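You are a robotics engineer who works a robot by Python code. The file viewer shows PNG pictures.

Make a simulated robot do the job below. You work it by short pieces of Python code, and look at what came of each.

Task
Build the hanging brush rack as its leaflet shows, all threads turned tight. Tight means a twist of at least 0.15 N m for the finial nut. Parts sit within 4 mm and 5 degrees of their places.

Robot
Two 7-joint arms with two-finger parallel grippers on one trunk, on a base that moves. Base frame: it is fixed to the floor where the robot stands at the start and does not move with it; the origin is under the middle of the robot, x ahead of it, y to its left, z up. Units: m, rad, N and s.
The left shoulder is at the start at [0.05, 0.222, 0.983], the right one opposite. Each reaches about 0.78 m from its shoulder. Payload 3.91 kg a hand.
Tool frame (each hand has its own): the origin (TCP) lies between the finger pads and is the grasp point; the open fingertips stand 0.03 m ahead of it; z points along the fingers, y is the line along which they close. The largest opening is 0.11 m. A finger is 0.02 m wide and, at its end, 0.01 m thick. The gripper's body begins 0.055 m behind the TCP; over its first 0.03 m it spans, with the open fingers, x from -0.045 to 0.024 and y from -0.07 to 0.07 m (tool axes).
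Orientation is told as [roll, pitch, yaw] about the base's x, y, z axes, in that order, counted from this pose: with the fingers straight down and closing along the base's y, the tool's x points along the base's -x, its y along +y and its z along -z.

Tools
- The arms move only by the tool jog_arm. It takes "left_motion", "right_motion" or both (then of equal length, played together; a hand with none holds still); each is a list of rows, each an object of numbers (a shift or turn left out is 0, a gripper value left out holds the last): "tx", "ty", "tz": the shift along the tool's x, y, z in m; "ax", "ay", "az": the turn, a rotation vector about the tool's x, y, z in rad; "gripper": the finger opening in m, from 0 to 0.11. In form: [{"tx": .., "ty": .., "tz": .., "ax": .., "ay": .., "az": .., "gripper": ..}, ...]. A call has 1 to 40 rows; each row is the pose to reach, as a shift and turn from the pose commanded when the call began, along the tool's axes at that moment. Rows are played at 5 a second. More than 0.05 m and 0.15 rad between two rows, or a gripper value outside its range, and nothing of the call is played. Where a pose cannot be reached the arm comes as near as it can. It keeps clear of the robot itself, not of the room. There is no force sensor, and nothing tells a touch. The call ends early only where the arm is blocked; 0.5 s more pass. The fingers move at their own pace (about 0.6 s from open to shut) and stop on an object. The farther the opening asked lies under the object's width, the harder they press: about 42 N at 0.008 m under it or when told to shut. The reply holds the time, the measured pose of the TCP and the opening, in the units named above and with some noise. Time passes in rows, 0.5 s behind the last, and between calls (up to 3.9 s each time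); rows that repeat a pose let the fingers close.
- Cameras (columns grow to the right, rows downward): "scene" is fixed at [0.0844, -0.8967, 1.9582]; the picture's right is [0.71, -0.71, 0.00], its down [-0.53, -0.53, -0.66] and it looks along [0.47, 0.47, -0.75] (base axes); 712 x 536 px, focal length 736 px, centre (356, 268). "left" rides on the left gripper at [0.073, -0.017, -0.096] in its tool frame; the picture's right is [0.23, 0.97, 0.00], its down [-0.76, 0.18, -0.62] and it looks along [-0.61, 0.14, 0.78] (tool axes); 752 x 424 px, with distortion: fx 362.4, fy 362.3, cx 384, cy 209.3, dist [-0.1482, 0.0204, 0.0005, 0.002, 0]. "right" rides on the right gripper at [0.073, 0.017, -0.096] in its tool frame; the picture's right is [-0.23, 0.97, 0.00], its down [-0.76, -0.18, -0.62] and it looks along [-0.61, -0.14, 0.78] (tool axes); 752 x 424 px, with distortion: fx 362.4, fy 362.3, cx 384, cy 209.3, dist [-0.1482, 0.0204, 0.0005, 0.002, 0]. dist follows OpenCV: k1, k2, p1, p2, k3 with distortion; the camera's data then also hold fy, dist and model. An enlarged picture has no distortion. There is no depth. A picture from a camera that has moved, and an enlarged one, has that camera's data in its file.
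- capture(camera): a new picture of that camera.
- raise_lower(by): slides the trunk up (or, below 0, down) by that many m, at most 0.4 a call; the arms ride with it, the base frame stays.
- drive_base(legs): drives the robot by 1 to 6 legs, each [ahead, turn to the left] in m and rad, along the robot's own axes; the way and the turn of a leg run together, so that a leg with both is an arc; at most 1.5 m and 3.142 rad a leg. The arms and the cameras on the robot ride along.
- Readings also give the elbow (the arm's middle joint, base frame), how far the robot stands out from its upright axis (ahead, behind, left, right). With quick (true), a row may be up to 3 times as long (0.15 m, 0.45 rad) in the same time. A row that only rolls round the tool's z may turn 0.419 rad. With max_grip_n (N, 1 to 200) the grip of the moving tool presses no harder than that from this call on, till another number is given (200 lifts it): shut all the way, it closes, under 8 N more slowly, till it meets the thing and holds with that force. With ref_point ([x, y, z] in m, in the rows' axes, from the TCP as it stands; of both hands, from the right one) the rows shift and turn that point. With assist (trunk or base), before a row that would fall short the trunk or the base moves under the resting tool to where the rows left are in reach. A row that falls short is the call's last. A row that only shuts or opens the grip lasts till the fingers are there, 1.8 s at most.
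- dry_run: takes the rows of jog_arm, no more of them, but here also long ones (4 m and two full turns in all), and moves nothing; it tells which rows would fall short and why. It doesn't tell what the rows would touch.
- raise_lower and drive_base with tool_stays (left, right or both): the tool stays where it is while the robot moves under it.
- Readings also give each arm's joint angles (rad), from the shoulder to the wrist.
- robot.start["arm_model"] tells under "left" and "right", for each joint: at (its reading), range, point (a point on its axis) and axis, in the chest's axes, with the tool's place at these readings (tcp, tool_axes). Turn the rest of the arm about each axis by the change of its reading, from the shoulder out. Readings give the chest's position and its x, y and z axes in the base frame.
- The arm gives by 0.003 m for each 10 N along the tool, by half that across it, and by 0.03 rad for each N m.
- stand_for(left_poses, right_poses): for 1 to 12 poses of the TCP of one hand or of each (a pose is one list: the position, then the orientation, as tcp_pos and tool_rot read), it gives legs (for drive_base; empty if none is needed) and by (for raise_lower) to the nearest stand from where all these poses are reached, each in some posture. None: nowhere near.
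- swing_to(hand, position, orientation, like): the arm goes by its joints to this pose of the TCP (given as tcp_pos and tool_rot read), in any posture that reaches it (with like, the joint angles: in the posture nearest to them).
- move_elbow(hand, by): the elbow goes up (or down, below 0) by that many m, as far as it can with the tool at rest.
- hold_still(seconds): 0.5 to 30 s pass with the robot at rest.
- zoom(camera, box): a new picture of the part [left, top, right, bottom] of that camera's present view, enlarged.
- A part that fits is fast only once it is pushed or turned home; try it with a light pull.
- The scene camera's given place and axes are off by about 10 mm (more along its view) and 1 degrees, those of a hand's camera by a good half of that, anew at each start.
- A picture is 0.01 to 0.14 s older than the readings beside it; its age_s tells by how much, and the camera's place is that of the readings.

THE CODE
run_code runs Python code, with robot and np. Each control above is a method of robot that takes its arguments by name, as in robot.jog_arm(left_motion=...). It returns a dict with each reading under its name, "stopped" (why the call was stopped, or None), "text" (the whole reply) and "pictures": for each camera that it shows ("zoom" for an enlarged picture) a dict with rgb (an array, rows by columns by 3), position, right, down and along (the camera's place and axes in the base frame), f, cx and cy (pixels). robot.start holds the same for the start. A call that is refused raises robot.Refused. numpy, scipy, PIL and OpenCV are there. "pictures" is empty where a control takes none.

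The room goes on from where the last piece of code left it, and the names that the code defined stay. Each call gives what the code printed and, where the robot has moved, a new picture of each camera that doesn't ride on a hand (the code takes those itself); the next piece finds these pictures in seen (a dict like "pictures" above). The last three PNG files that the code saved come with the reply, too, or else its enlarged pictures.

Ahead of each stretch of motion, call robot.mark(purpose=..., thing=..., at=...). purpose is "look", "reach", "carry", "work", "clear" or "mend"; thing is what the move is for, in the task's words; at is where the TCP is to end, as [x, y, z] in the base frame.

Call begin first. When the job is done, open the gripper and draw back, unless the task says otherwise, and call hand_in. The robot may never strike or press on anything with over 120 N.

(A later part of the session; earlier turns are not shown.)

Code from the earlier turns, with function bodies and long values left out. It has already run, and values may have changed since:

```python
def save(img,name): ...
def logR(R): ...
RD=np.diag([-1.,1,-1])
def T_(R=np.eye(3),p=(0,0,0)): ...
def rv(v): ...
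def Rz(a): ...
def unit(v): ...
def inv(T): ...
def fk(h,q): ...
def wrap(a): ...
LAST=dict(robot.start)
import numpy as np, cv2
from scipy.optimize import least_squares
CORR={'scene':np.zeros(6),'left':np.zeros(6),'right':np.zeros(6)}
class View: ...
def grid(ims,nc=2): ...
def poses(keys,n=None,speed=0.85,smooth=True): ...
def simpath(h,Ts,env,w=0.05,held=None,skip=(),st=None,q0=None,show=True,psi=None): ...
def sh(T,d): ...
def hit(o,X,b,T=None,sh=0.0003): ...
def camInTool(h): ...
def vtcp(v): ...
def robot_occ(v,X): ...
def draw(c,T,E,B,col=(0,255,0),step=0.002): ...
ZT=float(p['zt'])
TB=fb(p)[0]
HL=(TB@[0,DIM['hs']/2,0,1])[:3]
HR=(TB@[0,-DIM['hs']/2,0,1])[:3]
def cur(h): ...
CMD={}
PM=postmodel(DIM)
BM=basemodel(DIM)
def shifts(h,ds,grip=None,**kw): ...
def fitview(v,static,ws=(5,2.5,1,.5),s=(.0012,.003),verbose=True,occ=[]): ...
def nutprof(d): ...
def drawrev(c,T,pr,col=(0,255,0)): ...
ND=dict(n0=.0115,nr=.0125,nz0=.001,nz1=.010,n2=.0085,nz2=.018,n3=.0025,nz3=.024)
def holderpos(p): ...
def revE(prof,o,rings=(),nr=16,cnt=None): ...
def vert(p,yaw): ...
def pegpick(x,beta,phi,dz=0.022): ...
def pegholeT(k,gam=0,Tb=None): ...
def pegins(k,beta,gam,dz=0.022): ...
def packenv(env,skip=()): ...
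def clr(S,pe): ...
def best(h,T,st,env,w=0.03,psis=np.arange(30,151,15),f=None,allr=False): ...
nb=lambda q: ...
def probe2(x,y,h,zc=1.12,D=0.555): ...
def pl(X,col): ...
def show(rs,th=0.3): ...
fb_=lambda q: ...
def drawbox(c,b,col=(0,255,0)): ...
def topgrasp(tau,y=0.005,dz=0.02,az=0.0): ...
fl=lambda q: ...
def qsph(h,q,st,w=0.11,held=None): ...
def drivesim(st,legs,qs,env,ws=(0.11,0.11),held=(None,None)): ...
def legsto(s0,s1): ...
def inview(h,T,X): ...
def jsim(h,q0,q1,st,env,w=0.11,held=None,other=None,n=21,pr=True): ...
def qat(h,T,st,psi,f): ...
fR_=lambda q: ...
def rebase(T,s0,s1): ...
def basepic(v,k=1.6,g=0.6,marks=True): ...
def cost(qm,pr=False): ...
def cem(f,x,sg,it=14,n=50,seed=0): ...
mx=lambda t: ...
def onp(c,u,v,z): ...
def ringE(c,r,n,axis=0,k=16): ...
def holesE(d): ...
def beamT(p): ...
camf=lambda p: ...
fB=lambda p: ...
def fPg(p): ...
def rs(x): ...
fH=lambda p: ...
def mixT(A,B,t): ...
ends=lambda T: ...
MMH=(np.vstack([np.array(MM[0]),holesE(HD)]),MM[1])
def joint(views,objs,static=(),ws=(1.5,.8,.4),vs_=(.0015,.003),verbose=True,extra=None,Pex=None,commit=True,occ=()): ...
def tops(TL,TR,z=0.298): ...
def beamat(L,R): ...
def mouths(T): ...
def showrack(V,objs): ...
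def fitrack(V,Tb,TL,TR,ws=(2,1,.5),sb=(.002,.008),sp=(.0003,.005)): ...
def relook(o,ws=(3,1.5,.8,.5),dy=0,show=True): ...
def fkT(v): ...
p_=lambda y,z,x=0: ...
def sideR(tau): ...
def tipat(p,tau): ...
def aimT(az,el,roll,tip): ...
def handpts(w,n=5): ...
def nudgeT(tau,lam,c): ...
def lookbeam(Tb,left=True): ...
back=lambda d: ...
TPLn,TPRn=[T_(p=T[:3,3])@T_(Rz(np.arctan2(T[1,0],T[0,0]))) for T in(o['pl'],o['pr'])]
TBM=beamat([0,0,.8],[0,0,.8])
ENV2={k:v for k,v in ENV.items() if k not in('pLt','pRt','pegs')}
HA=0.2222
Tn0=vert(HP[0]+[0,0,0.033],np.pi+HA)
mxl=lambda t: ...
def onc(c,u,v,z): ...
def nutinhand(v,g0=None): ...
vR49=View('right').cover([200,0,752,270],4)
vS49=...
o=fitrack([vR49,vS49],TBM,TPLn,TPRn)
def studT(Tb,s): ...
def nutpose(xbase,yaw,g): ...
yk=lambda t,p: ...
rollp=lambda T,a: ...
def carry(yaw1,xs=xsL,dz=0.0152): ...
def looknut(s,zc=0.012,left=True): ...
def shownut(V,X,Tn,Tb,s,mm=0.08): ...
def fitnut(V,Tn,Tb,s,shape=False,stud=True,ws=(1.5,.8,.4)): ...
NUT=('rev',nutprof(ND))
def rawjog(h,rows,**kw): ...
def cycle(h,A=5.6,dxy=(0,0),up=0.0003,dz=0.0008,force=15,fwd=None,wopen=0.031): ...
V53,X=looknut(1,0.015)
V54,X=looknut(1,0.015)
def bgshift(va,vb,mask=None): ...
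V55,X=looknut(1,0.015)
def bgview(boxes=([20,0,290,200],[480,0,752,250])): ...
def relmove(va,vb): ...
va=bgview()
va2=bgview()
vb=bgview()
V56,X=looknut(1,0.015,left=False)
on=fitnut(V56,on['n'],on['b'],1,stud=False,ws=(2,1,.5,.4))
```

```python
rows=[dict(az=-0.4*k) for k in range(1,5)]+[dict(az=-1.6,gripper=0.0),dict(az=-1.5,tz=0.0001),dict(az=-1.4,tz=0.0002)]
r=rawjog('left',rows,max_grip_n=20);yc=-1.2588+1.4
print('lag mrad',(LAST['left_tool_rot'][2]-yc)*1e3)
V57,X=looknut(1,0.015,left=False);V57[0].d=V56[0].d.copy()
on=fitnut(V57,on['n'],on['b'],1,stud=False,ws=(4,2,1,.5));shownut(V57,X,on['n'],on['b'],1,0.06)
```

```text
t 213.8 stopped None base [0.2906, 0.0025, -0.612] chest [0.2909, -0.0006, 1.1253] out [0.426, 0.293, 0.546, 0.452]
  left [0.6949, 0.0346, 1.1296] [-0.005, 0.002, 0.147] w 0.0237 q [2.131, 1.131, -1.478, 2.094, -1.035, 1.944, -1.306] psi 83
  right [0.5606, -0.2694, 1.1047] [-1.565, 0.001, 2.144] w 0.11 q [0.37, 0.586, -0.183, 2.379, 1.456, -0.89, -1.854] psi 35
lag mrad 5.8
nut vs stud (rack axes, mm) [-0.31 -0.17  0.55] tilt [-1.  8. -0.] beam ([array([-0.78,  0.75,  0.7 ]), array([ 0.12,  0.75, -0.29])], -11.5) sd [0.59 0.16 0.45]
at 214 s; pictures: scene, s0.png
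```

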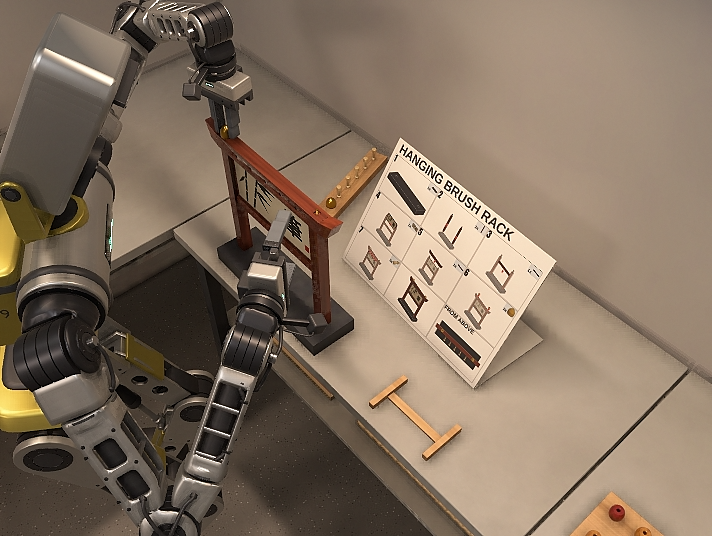

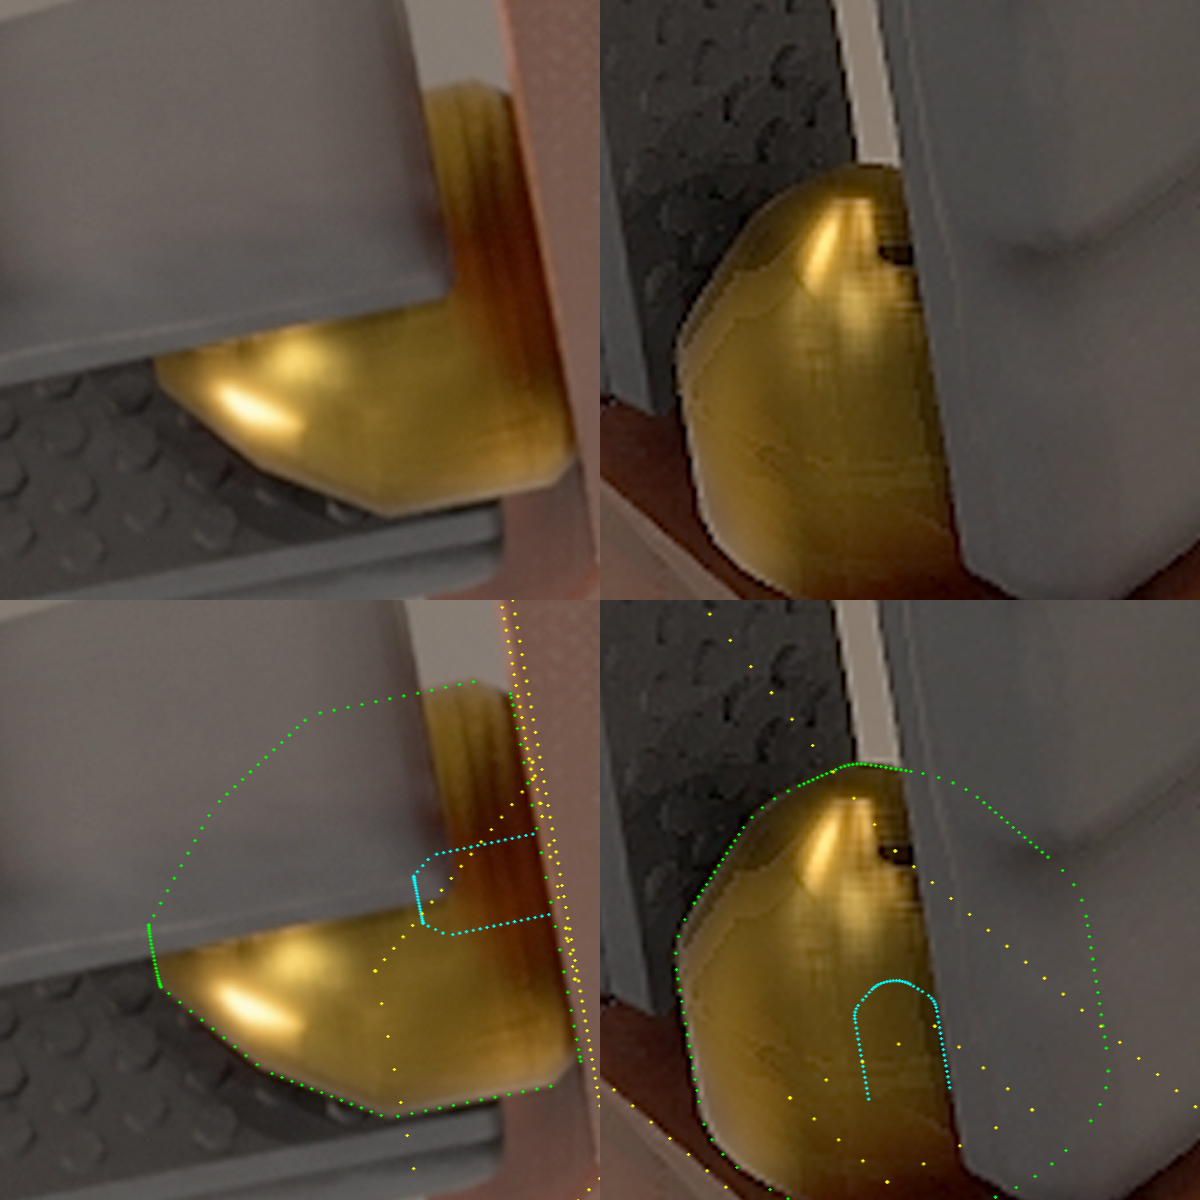

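```python
def postyaw(V,TL=None):
    out=[]
    for y in(0,-0.04):
        o_=joint(V,{'pl':(T_(p=TPLn[:3,3])@T_(Rz(y)@TPLn[:3,:3]),PM,(.0004,[.004,.004,.05])),'pr':(TPRn,PM,(.0004,[.004,.004,.05]))},[(TB,BM),(on['b'],MMH)],ws=(1.5,.8,.4),verbose=False,commit=False)
        out.append([round(float(wrap(np.arctan2(o_[k][1,0],o_[k][0,0])-(-0.0931)-a))*1e3,1) for k,a in(('pl',-np.pi/2),('pr',np.pi/2))]+[round(joint.sd['pl'][5]*1e3,1)])
    print('post yaws mrad',out);return o_
V57[1].around(np.array([[*HL[:2],1.06],[*HL[:2],0.78]]),6).around(np.array([[*HR[:2],1.06],[*HR[:2],0.78]]),6)
vl=View('left').cover([200,0,560,260],3);fitview(vl,[(on['b'],MMH),(TB,BM)],ws=(3,1.5,.8))
o_=postyaw(V57+[vl]);postyaw([vR49,vS49])
c=vl.at([*HL[:2],0.85],0.15,(800,700),0.6);draw(c,o_['pl'],*PM);c2=V57[1].at([*HL[:2],0.82],0.12,(800,700),0.6);draw(c2,o_['pl'],*PM);save(grid([c,c2]),'s0.png')
```

```text
fit [('left', 166, 171, 0.19), ('left', 45, 67, 0.09)]
 view left [ 0.63  1.62 -0.03  1.82  2.62 -3.32]
post yaws mrad [[-36.5, 10.6, np.float64(4.2)], [-37.1, 12.1, np.float64(4.2)]]
post yaws mrad [[-7.0, 13.2, np.float64(6.0)], [-8.0, 13.2, np.float64(6.0)]]
at 214 s; pictures: s0.png
```

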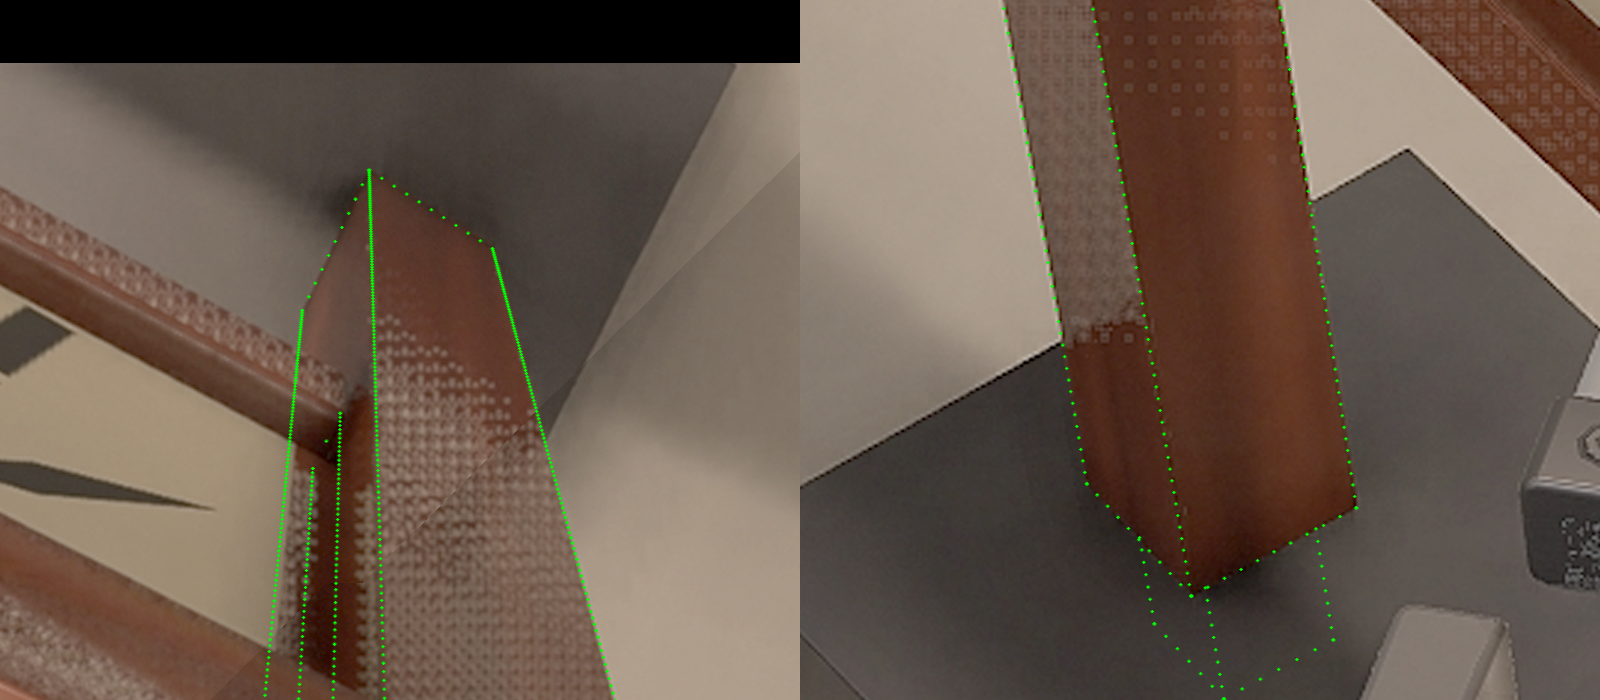

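```python
def step(h,a,yc,force=None,s=1):
    n=int(np.ceil(abs(a)/0.15));r=rawjog(h,[dict(az=a*k/n) for k in range(1,n+1)],**({'max_grip_n':force} if force else {}));yc-=a
    print('lag mrad',round(float(wrap(LAST[h+'_tool_rot'][2]-yc))*1e3,1));return yc
yc=step('left',0.3,yc)
V58,X=looknut(1,0.015,left=False);V58[0].d=V57[0].d.copy()
on=fitnut(V58,on['n'],on['b'],1,stud=False,ws=(4,2,1,.5));shownut(V58,X,on['n'],on['b'],1,0.06)
```

```text
t 214.6 stopped None base [0.2906, 0.0025, -0.612] chest [0.2908, -0.0007, 1.1255] out [0.426, 0.293, 0.546, 0.452]
  left [0.6947, 0.0342, 1.1295] [-0.003, 0.006, -0.156] w 0.0237 q [2.122, 1.129, -1.47, 2.091, -1.033, 1.948, -1.609] psi 83
  right [0.5604, -0.2695, 1.1046] [-1.565, 0.001, 2.144] w 0.11 q [0.368, 0.586, -0.183, 2.379, 1.456, -0.89, -1.855] psi 35
lag mrad 2.8
nut vs stud (rack axes, mm) [-0.37 -0.15  0.54] tilt [-0. 10. -0.] beam ([array([-0.93,  1.07,  0.48]), array([-1.03,  1.07, -0.5 ])], -12.6) sd [0.63 0.17 0.46]
at 215 s; pictures: scene, s0.png
```

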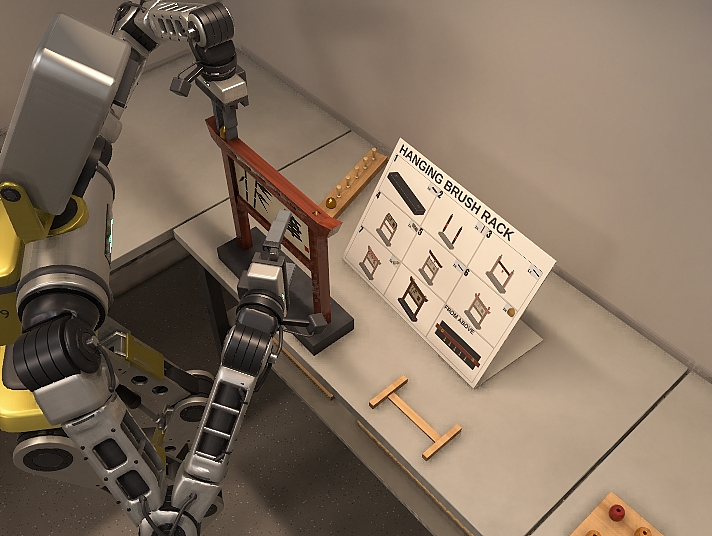

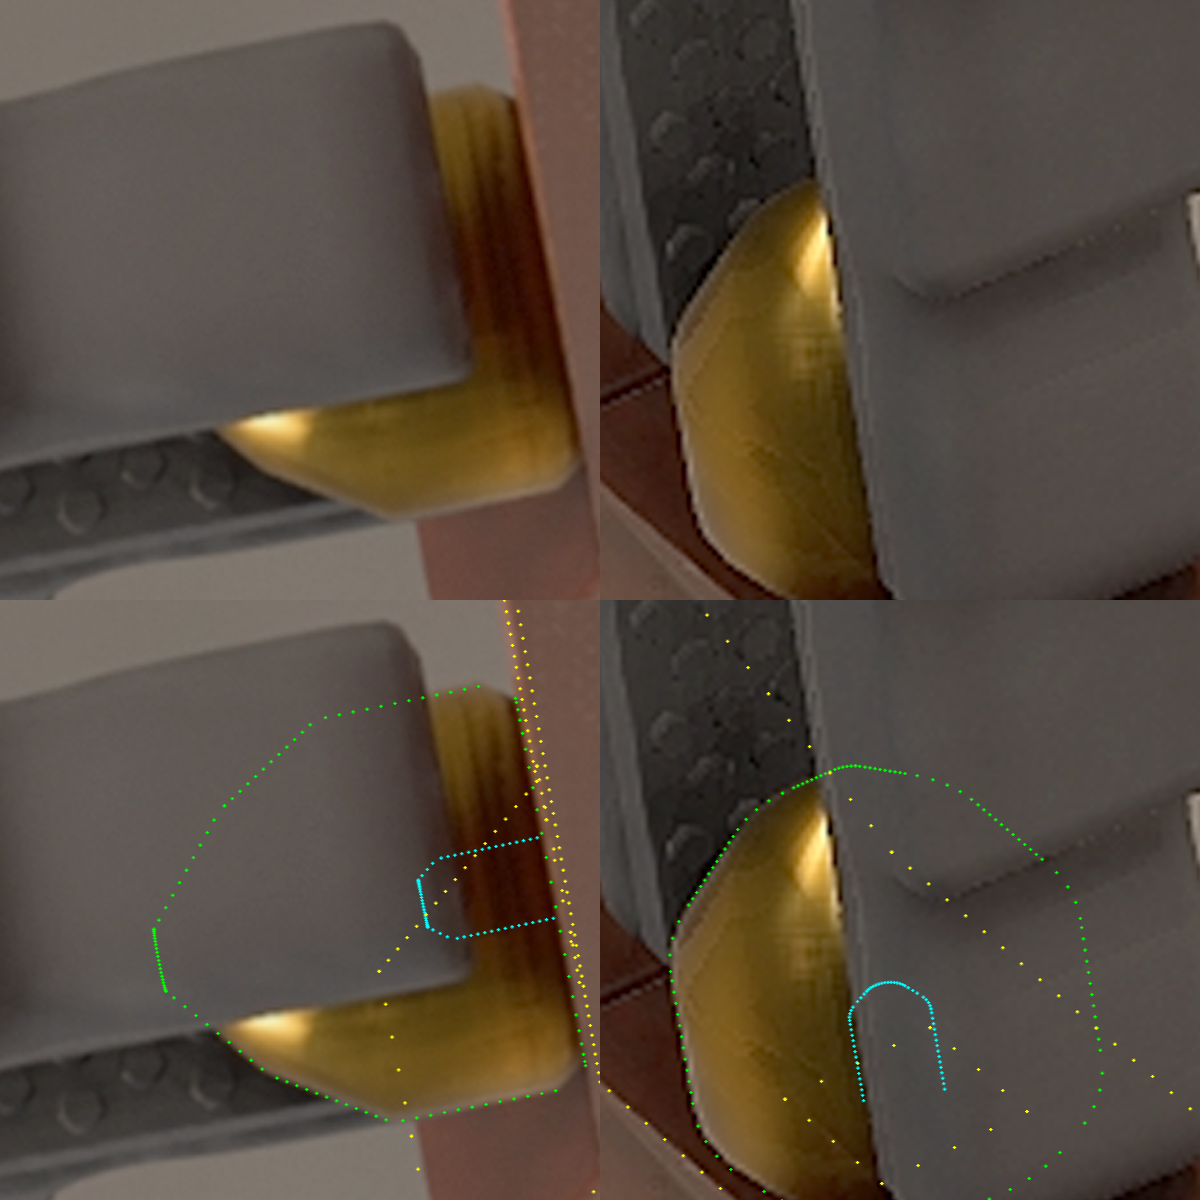

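```python
r=rawjog('left',[dict(gripper=0.0),dict(az=0.1),dict(az=0.2)],max_grip_n=26);yc-=0.2;print('lag',wrap(LAST['left_tool_rot'][2]-yc)*1e3)
def rackcheck(vRd,full=False):
    vS=View('scene').around(ends(TBM),6,10).around(np.array([[*HL[:2],1.06],[*HL[:2],0.76]]),6).around(np.array([[*HR[:2],1.06],[*HR[:2],0.76]]),6).around((TB@np.array([[-.05,-.17,0,1],[.05,-.17,-.03,1],[-.05,.17,-.03,1]]).T).T[:,:3],6)
    vR=View('right').cover([250,0,752,270],3);vR.d=vRd.copy()
    o_=joint([vR,vS],{'b':(TBM,MMH,(.003,[.003,.004,.015])),'base':(TB,BM,([.002,.002,.0002],[.0003,.0003,.01])),'pl':(TPLn,PM,(.0005,[.01,.01,.04])),'pr':(TPRn,PM,(.0005,[.01,.01,.04]))},[],ws=(4,2,1,.5),verbose=False)
    print('beam',mouths(o_['b']),'base',(joint.p['base'][[0,1,5]]*1e3).round(2),'post yaws',(joint.p['pl'][5]*1e3).round(0),(joint.p['pr'][5]*1e3).round(0));return o_,[vR,vS]
o_,V=rackcheck(V58[0].d)
```

```text
t 215.6 stopped None base [0.2906, 0.0025, -0.612] chest [0.2907, -0.0007, 1.1255] out [0.426, 0.293, 0.546, 0.452]
  left [0.6933, 0.0349, 1.1291] [-0.003, 0.001, -0.356] w 0.0235 q [2.094, 1.127, -1.435, 2.096, -1.038, 1.958, -1.798] psi 82
  right [0.5604, -0.2695, 1.1047] [-1.565, 0.001, 2.144] w 0.11 q [0.368, 0.586, -0.183, 2.379, 1.456, -0.89, -1.855] psi 35
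lag 2.8000000000001357
beam ([array([-2.03,  1.33,  0.26]), array([-2.44,  1.33,  0.02])], -3.3) base [-0.03  0.   -0.22] post yaws -36.0 7.0
at 216 s; pictures: scene, 1620_zoom.png, 1621_zoom.png, 1622_zoom.png
```

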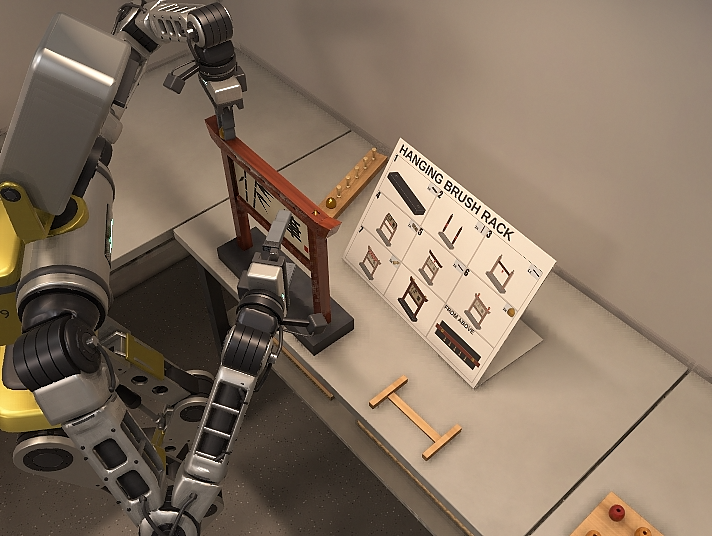

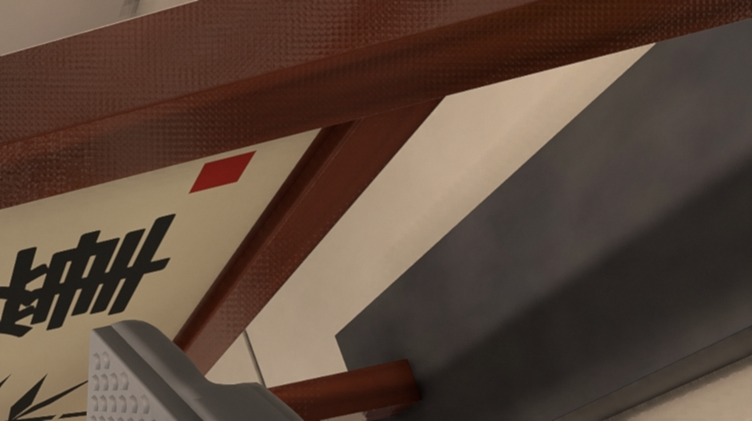

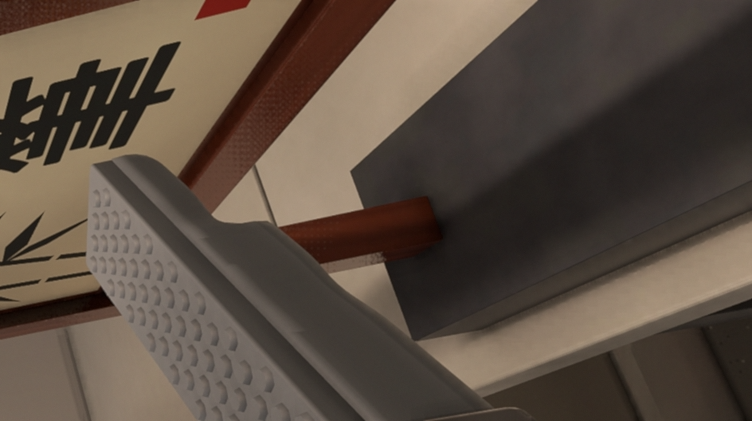

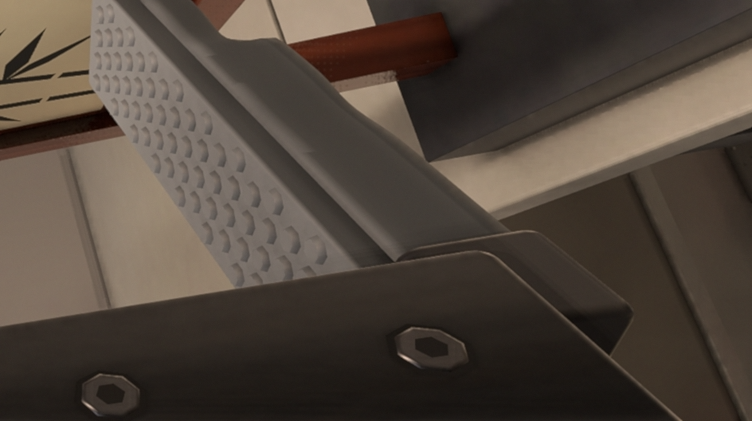

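```python
import inspect
print(yc)
r=robot.capture(camera='right'); save(r['pictures']['right']['rgb'],'r.png')
r=robot.capture(camera='left'); save(r['pictures']['left']['rgb'],'l.png')
r=robot.capture(camera='scene'); save(r['pictures']['scene']['rgb'],'s.png')
```

```text
-0.3588
at 216 s; pictures: r.png, l.png, s.png
```

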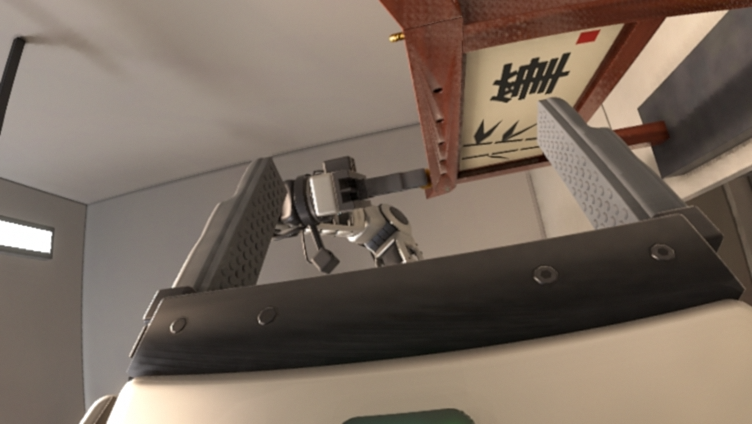

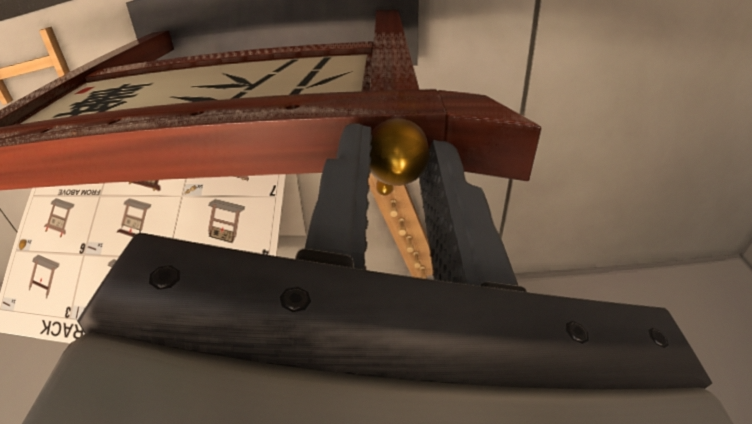

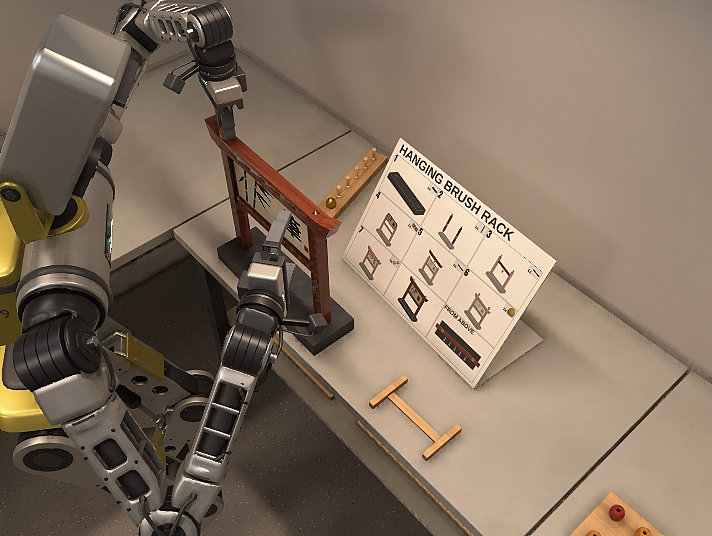

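```python
robot.mark(purpose="work",thing="finial nut",at=[0.693,0.035,1.129])
va0=bgview()
yc=step('left',0.3,yc,28)
o_,vs=rackcheck(V58[0].d)
print(LAST['left_tcp_pos'],LAST['left_tool_rot'],[k for k in LAST.keys()])
```

```text
t 216.3 stopped None base [0.2906, 0.0025, -0.612] chest [0.2908, -0.0007, 1.1255] out [0.426, 0.293, 0.547, 0.452]
  left [0.6948, 0.0329, 1.1292] [-0.004, -0.002, -0.655] w 0.0235 q [2.051, 1.124, -1.386, 2.094, -1.045, 1.974, -2.086] psi 81
  right [0.5604, -0.2695, 1.1047] [-1.565, 0.001, 2.144] w 0.11 q [0.368, 0.586, -0.183, 2.379, 1.456, -0.89, -1.855] psi 35
lag mrad 3.8
beam ([array([-1.08,  1.34,  0.27]), array([-2.24,  1.35,  0.1 ])], -2.9) base [-0.03  0.   -0.19] post yaws -37.0 6.0
[0.6948, 0.0329, 1.1292] [-0.004, -0.002, -0.655] ['stopped', 'text', 'clock', 'left_tcp_pos', 'left_tool_rot', 'left_width', 'left_joint angles', 'left_elbow', 'right_tcp_pos', 'right_tool_rot', 'right_width', 'right_joint angles', 'right_elbow', "left joints allow a turn about the tool's z of", 'trunk travel left (down, up)', 'robot x, y, heading', 'stands out', 'chest position', 'chest axes', 'pictures']
at 216 s; pictures: scene, 1657_zoom.png, 1658_zoom.png, 1659_zoom.png
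```

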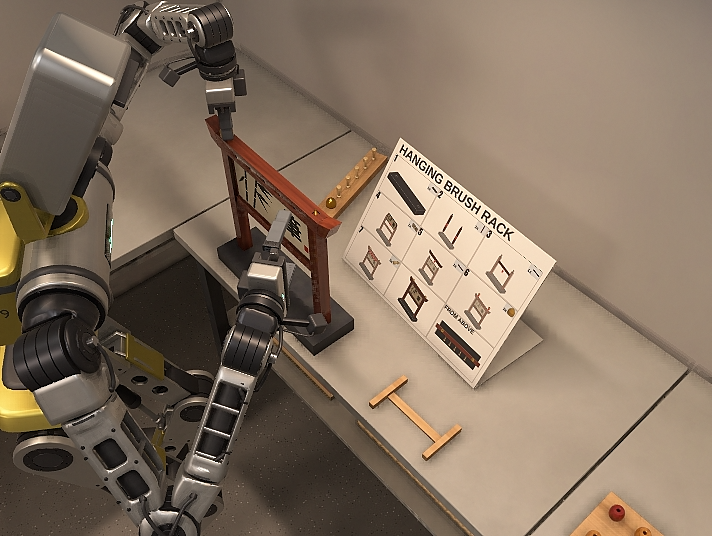

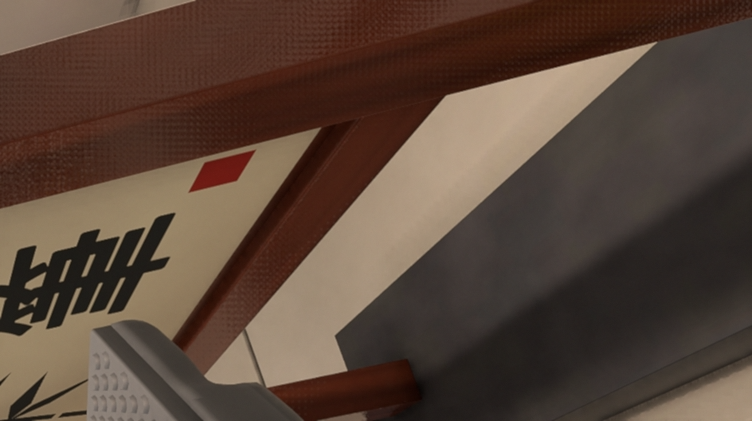

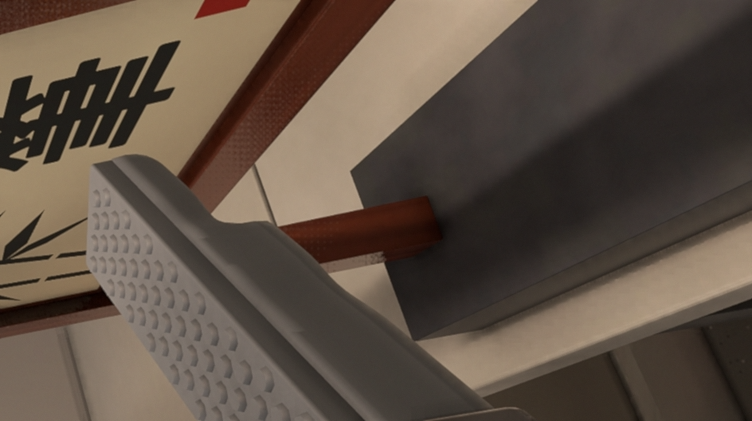

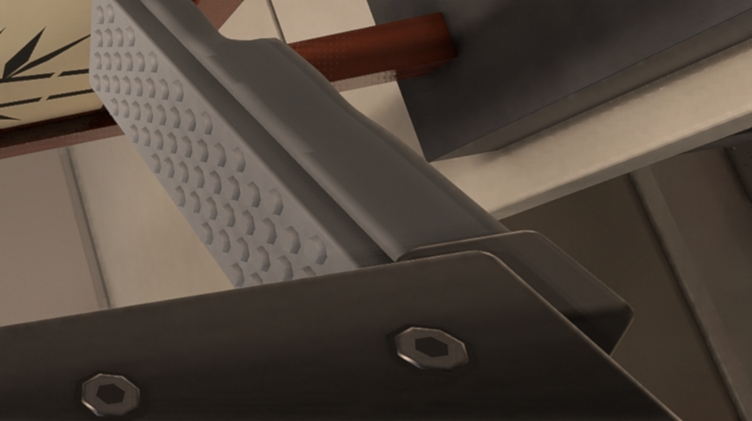

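```python
va=bgview()
robot.mark(purpose="clear",thing="finial nut",at=[0.694,0.034,1.129])
r=rawjog('left',[dict(gripper=0.031)])
vb=bgview(); x=relmove(va,vb)
print('lag',wrap(LAST['left_tool_rot'][2]-yc))
save(robot.capture(camera='left')['pictures']['left']['rgb'],'l.png')
```

```text
t 216.8 stopped None base [0.2906, 0.0025, -0.612] chest [0.2908, -0.0006, 1.1255] out [0.426, 0.293, 0.547, 0.452]
  left [0.6945, 0.0353, 1.1268] [-0.003, -0.001, -0.656] w 0.0318 q [2.049, 1.129, -1.384, 2.1, -1.047, 1.974, -2.089] psi 81
  right [0.5605, -0.2693, 1.1047] [-1.565, 0.001, 2.144] w 0.11 q [0.37, 0.586, -0.183, 2.379, 1.456, -0.89, -1.855] psi 35
moved mm [-0.14  1.56 -1.13] turned mrad [  0.11  -0.2  -19.23] n 281 188
lag 0.0028000000000001357
at 217 s; pictures: scene, l.png
```

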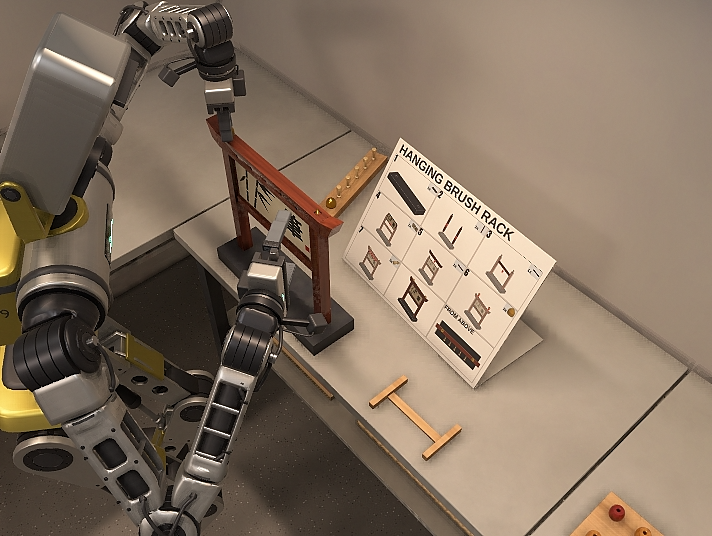

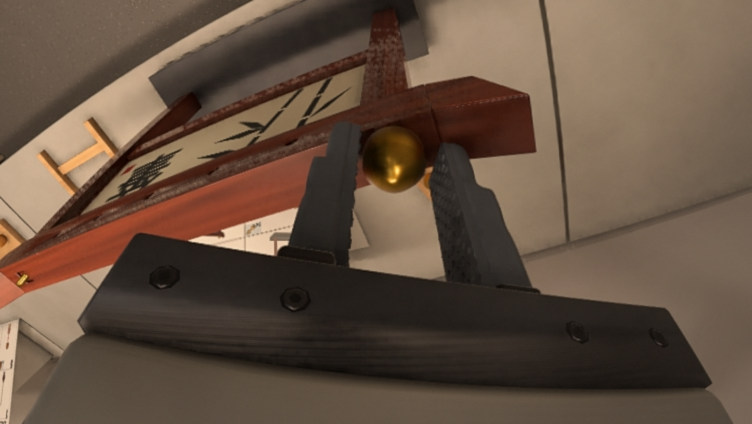

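```python
z=robot.zoom(camera='left',box=[335,120,455,200])['pictures']['zoom'];save(z['rgb'],'z1.png')
z2=robot.zoom(camera='right',box=[380,150,480,215])['pictures']['zoom'];save(z2['rgb'],'z2.png')
import cv2
g=cv2.cvtColor(z['rgb'],cv2.COLOR_RGB2GRAY).astype(np.float32)
hp=(cv2.GaussianBlur(g,(0,0),1.5)-cv2.GaussianBlur(g,(0,0),8))/(cv2.GaussianBlur(g,(0,0),8)+10)
save(np.dstack([np.clip(128+hp*1500,0,255).astype(np.uint8)]*3),'z3.png')
```

```text
at 217 s; pictures: z1.png, z2.png, z3.png
```

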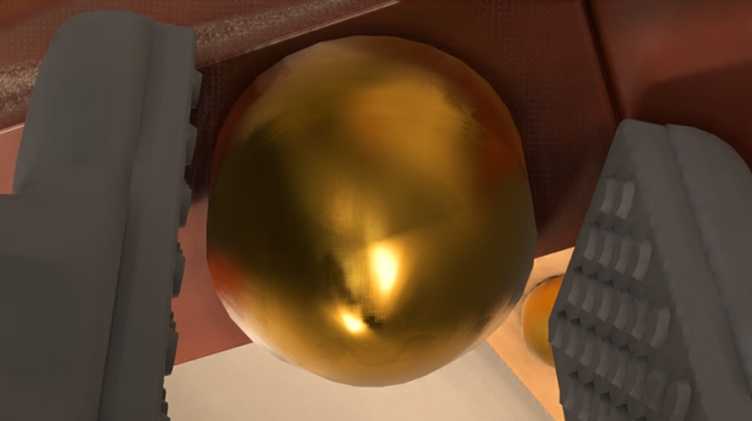

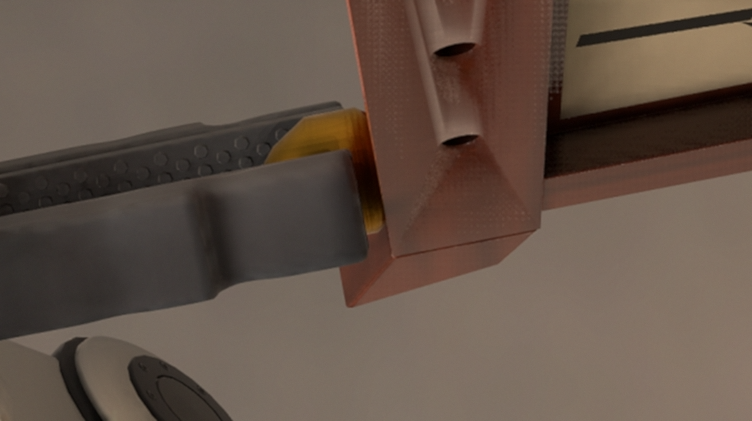

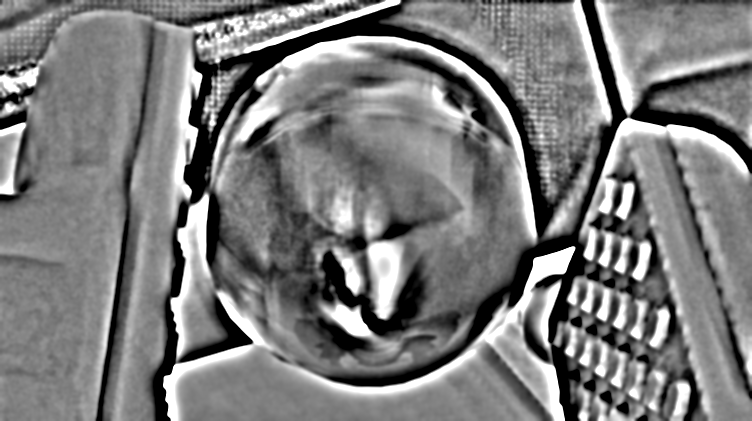

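```python
x1=np.array([0.9225,0.0043,0.7799])
def vrows(h,keys,yaw1,n,g=None,yaw0=None,t0=0.1):
    T0=cur(h);y0=LAST[h+'_tool_rot'][2] if yaw0 is None else yaw0
    Ps=poses([T0]+[T_(T0[:3,:3],p) for p in keys],n);u=np.clip((np.arange(1,n+1)/n-t0)/(1-t0),0,1);u=0.5*u+0.5*(3*u**2-2*u**3)
    ys=y0+(yaw1-y0)*u;R0=Rz(y0)@RD;rows=[];Ts=[]
    for i,(P,y) in enumerate(zip(Ps,ys)):
        d=R0.T@(P[:3,3]-T0[:3,3]);r=dict(tx=d[0],ty=d[1],tz=d[2],az=-(y-y0))
        if g is not None and g[i] is not None:r['gripper']=g[i]
        rows.append(r);Ts.append(vert(P[:3,3],y))
    return rows,Ts
p0=cur('left')[:3,3]
n=18
rows,Ts=vrows('left',[p0+[0,0,0.022],p0+[0.015,0,0.045],[0.78,0.03,1.16],[0.875,0.02,1.04],[0.915,0.008,0.92],x1+[0,0,0.068]],np.pi+HA,n,g=[None]*3+[0.05]*(n-3),yaw0=yc)
for r_,T in zip(rows,Ts):print(T[:3,3].round(4),round(r_['az'],2))
env={k:v for k,v in ENV2.items() if k not in('nR','nL','nut1')}
_=simpath('left',Ts,env)
print(robot.dry_run(left_motion=[{k:float(v) for k,v in d.items()} for d in rows])['text'][:400])
```

```text
[0.695 0.035 1.135] -0.0
[0.695 0.035 1.151] -0.03
[0.706 0.035 1.171] -0.18
[0.736 0.034 1.169] -0.37
[0.767 0.031 1.163] -0.6
[0.797 0.029 1.151] -0.86
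[0.821 0.026 1.129] -1.13
[0.84  0.025 1.103] -1.43
[0.857 0.023 1.075] -1.73
[0.872 0.021 1.046] -2.04
[0.885 0.018 1.017] -2.35
[0.897 0.014 0.987] -2.65
[0.907 0.011 0.956] -2.95
[0.914 0.008 0.925] -3.22
[0.919 0.006 0.895] -3.47
[0.921 0.005 0.872] -3.69
[0.922 0.005 0.856] -3.88
[0.922 0.004 0.848] -4.02
  left 0 [0.694 0.035 1.135] [ 2.24  1.14 -1.59  2.08 -1.01  1.93 -2.14] psi85 m0.08 (-0.0017, 'beL', 33) 
  left 2 [0.706 0.035 1.17 ] [ 2.51  1.07 -1.84  1.96 -0.94  1.92 -2.07] psi91 m0.09 (0.0338, 'beL', 33) 
  left 4 [0.767 0.031 1.163] [ 2.5   1.03 -1.98  1.77 -1.04  1.88 -1.86] psi94 m0.13 (0.0595, 'beL', 33) 
  left 6 [0.821 0.026 1.129] [ 2.43  1.   -2.09  1.64 -1.12  1.77 -1.48] psi99 m0.23 (0.0887, 'beL', 33) 
  left 8 [0.857 0.023 1.075] [ 2.35  0.98 -2.21  1.58 -1.16  1.62 -0.98] psi105 m0.36 (0.0993, 'beL', 27) 
  left 10 [0.885 0.018 1.017] [ 2.24  0.94 -2.29  1.51 -1.18  1.46 -0.43] psi111 m0.28 (0.1051, 'beL', 9) 
  left 12 [0.907 0.011 0.956] [ 2.1   0.88 -2.34  1.42 -1.18  1.3   0.11] psi117 m0.23 (0.0857, 'beL', 9) 
  left 14 [0.919 0.006 0.895] [ 1.97  0.83 -2.39  1.34 -1.16  1.15  0.6 ] psi123 m0.18 (0.0592, 'pegs', 39) 
  left 16 [0.922 0.005 0.856] [ 1.89  0.78 -2.43  1.29 -1.13  1.06  0.98] psi127 m0.13 (0.0328, 'pegs', 39) 
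  left 17 [0.922 0.004 0.848] [ 1.88  0.77 -2.45  1.28 -1.11  1.03  1.11] psi129 m0.11 (0.0306, 'pegs', 33) 
every row is in reach
at 217 s; pictures: scene
```

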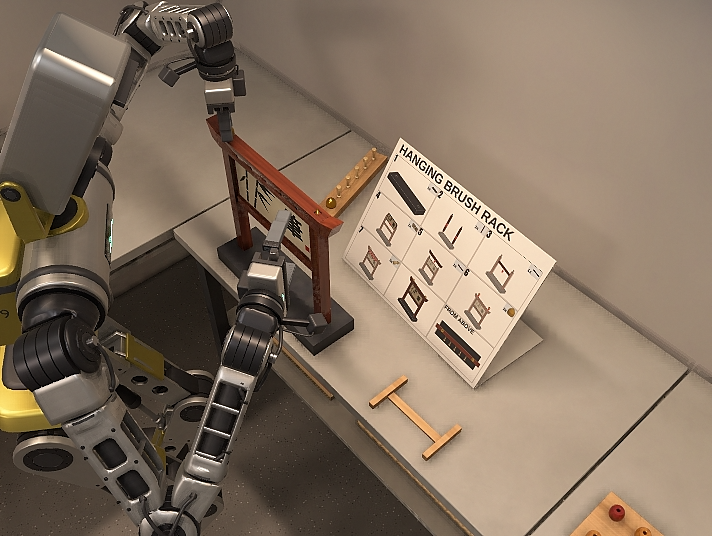

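```python
rows,Ts=vrows('left',[p0+[0,0,0.028],p0+[0.014,0,0.048],[0.78,0.03,1.16],[0.875,0.02,1.04],[0.915,0.008,0.92],x1+[0,0,0.068]],np.pi+HA,18,g=[None]*4+[0.05]*14,yaw0=yc)
robot.mark(purpose="reach",thing="finial nut",at=[float(v) for v in x1+[0,0,0.0335]])
r=rawjog('left',rows,max_grip_n=200)
CMD['left']=Ts[-1]
vL=View('left').cover([250,0,560,240],3)
Tn0=T_(p=x1)
o=joint([vL],{'n':(Tn0,NUT,([.004,.004,.0007],[1e-3,1e-3,1e-4]))},[],ws=(4,2,1,.5),vs_=None)
print(o['n'][:3,3], (inv(vtcp(vL))@o['n'])[:3,3]*1e3)
c=vL.at(o['n'][:3,3]+[0,0,.012],0.2,(600,600),0.7);drawrev(c,o['n'],nutprof(ND));save(c.im,'s0.png')
save(robot.capture(camera='left')['pictures']['left']['rgb'],'l.png')
```

```text
Traceback (most recent call last):
  File "code190", line 3, in <module>
    r=rawjog('left',rows,max_grip_n=200)
  File "code175", line 2, in rawjog
    r=robot.jog_arm(**{h+'_motion':[{k:float(v) for k,v in d.items()} for d in rows]},**kw);upd(r);EST.pop(h,None);return r
Refused: row 3 steps farther than a row can; nothing moved
at 217 s; pictures: scene
```

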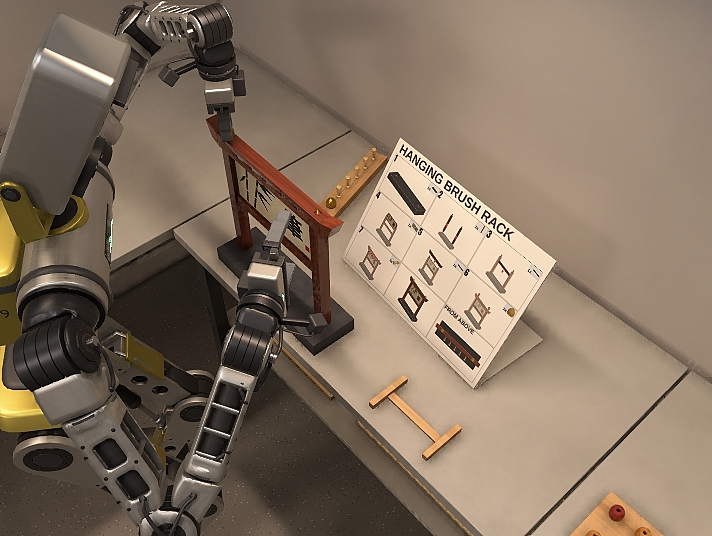

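```python
rows,Ts=vrows('left',[p0+[0,0,0.038],p0+[0.016,0,0.054],[0.78,0.03,1.165],[0.875,0.02,1.04],[0.915,0.008,0.92],x1+[0,0,0.068]],np.pi+HA,19,g=[None]*4+[0.05]*15,yaw0=yc)
robot.mark(purpose="reach",thing="finial nut",at=[float(v) for v in x1+[0,0,0.0335]])
r=rawjog('left',rows,max_grip_n=200,quick=True)
CMD['left']=Ts[-1]
vL=View('left').cover([250,0,560,240],3)
Tn0=T_(p=x1)
o=joint([vL],{'n':(Tn0,NUT,([.004,.004,.0007],[1e-3,1e-3,1e-4]))},[],ws=(4,2,1,.5),vs_=None)
print(o['n'][:3,3], (inv(vtcp(vL))@o['n'])[:3,3]*1e3)
c=vL.at(o['n'][:3,3]+[0,0,.012],0.2,(600,600),0.7);drawrev(c,o['n'],nutprof(ND));save(c.im,'s0.png')
save(robot.capture(camera='left')['pictures']['left']['rgb'],'l.png')
```

```text
t 221.1 stopped None base [0.2906, 0.0025, -0.612] chest [0.2908, -0.0005, 1.1254] out [0.573, 0.293, 0.505, 0.452]
  left [0.9215, 0.0041, 0.8496] [0.002, -0.004, -2.915] w 0.0504 q [1.721, 0.855, -2.133, 1.279, -1.33, 1.178, 1.182] psi 114
  right [0.5604, -0.2693, 1.1044] [-1.565, 0.001, 2.144] w 0.11 q [0.368, 0.586, -0.183, 2.379, 1.456, -0.89, -1.855] psi 35
  left [57] 
  n [ 0.68 -0.86  0.05 -0.    0.    0.  ] sd [0.24 0.18 0.6  1.   1.   0.1 ]
[0.923 0.003 0.78 ] [ 1.38   2.421 69.802]
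at 221 s; pictures: scene, s0.png, l.png
```

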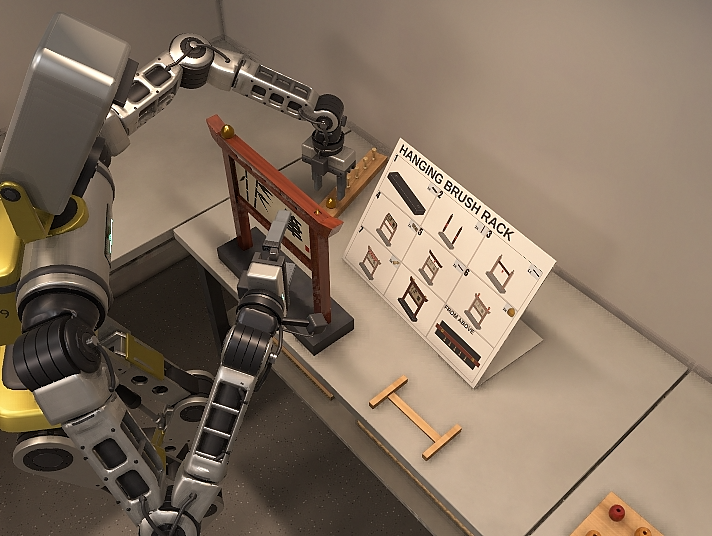

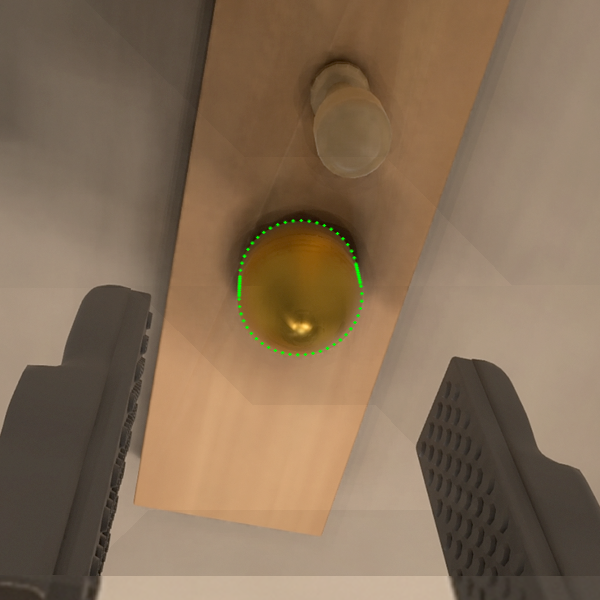

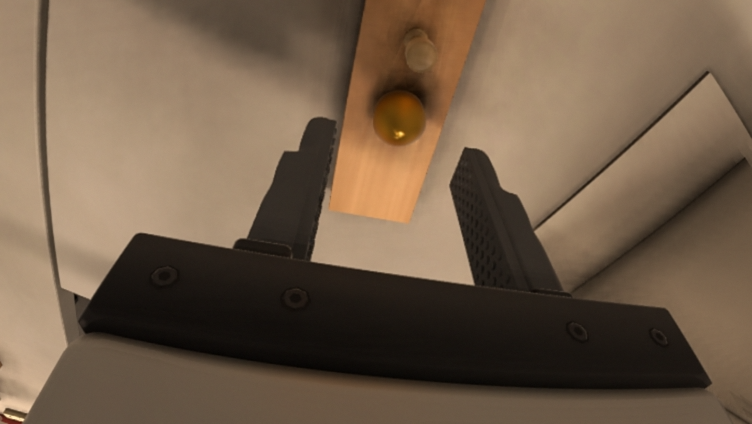

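```python
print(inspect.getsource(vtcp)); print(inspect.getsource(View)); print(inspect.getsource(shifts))
print(vtcp(vL)[:3,3]*1e3,cur('left')[:3,3]*1e3,o['n'][:3,3]*1e3)
```

```text
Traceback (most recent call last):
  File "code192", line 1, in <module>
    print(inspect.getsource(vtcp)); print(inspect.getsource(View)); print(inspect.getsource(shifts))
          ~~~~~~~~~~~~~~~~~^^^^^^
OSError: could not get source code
at 221 s; pictures: none, as the robot has not moved
```

```python
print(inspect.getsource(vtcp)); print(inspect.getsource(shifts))
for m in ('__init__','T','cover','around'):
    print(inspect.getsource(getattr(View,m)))
print(vtcp(vL)[:3,3]*1e3,cur('left')[:3,3]*1e3,o['n'][:3,3]*1e3)
print(logR(vtcp(vL)[:3,:3]@cur('left')[:3,:3].T)*1e3)
```

```text
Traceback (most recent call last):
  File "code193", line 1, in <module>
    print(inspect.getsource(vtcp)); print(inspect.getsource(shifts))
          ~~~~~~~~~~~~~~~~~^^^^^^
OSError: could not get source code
at 221 s; pictures: none, as the robot has not moved
```

```python
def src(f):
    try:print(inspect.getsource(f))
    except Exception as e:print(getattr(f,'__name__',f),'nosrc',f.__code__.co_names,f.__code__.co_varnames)
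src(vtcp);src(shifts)
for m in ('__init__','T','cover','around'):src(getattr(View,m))
print(vtcp(vL)[:3,3]*1e3,cur('left')[:3,3]*1e3,o['n'][:3,3]*1e3)
print(logR(vtcp(vL)[:3,:3]@cur('left')[:3,:3].T)*1e3, vL.d)
```

```text
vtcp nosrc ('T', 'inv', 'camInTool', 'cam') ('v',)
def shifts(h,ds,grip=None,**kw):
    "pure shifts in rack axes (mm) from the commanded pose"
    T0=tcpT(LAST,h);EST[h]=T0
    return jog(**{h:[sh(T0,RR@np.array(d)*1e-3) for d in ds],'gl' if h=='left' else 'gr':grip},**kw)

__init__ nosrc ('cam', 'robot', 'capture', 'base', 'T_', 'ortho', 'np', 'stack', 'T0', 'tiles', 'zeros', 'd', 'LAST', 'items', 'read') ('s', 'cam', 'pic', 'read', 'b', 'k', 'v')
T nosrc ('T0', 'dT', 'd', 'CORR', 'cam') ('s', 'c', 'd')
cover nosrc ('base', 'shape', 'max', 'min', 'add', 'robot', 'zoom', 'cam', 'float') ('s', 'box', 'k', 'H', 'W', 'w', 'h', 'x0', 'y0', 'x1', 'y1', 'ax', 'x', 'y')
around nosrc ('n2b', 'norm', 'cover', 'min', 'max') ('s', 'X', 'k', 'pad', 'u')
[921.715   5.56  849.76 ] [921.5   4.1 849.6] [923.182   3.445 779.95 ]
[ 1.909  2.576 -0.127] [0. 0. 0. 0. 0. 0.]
at 221 s; pictures: none, as the robot has not moved
```

```python
for i in range(3):
    r=robot.capture(camera='left');v=View('left');print(r.get('left_tcp_pos'),r.get('left_tool_rot'),vtcp(v)[:3,3]*1e3)
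print(CORR['left'],camInTool('left').round(4) if callable(camInTool) else camInTool)
print((inv(cur('left'))@vL.T0).round(4))
print(fk('left',np.array(LAST['left_joint angles'])) if True else 0)
```

```text
None None [921.715   5.56  849.76 ]
None None [921.715   5.56  849.76 ]
None None [921.715   5.56  849.76 ]
[-0.006  0.002 -0.003  0.004  0.001  0.01 ] [[ 0.221 -0.767 -0.603  0.07 ]
 [ 0.975  0.169  0.142 -0.022]
 [-0.007 -0.619  0.785 -0.1  ]
 [ 0.     0.     0.     1.   ]]
[[ 0.227 -0.761 -0.608  0.072]
 [ 0.974  0.179  0.14  -0.017]
 [ 0.003 -0.624  0.782 -0.096]
 [ 0.     0.     0.     1.   ]]
(array([[ 0.671,  0.741, -0.003,  0.515],
       [ 0.741, -0.671, -0.001,  0.362],
       [-0.003, -0.002, -1.   , -0.276],
       [ 0.   ,  0.   ,  0.   ,  1.   ]]), array([0.05 , 0.222, 0.   ]), array([0.257, 0.436, 0.021]), array([ 0.516,  0.363, -0.086]))
at 221 s; pictures: none, as the robot has not moved
```

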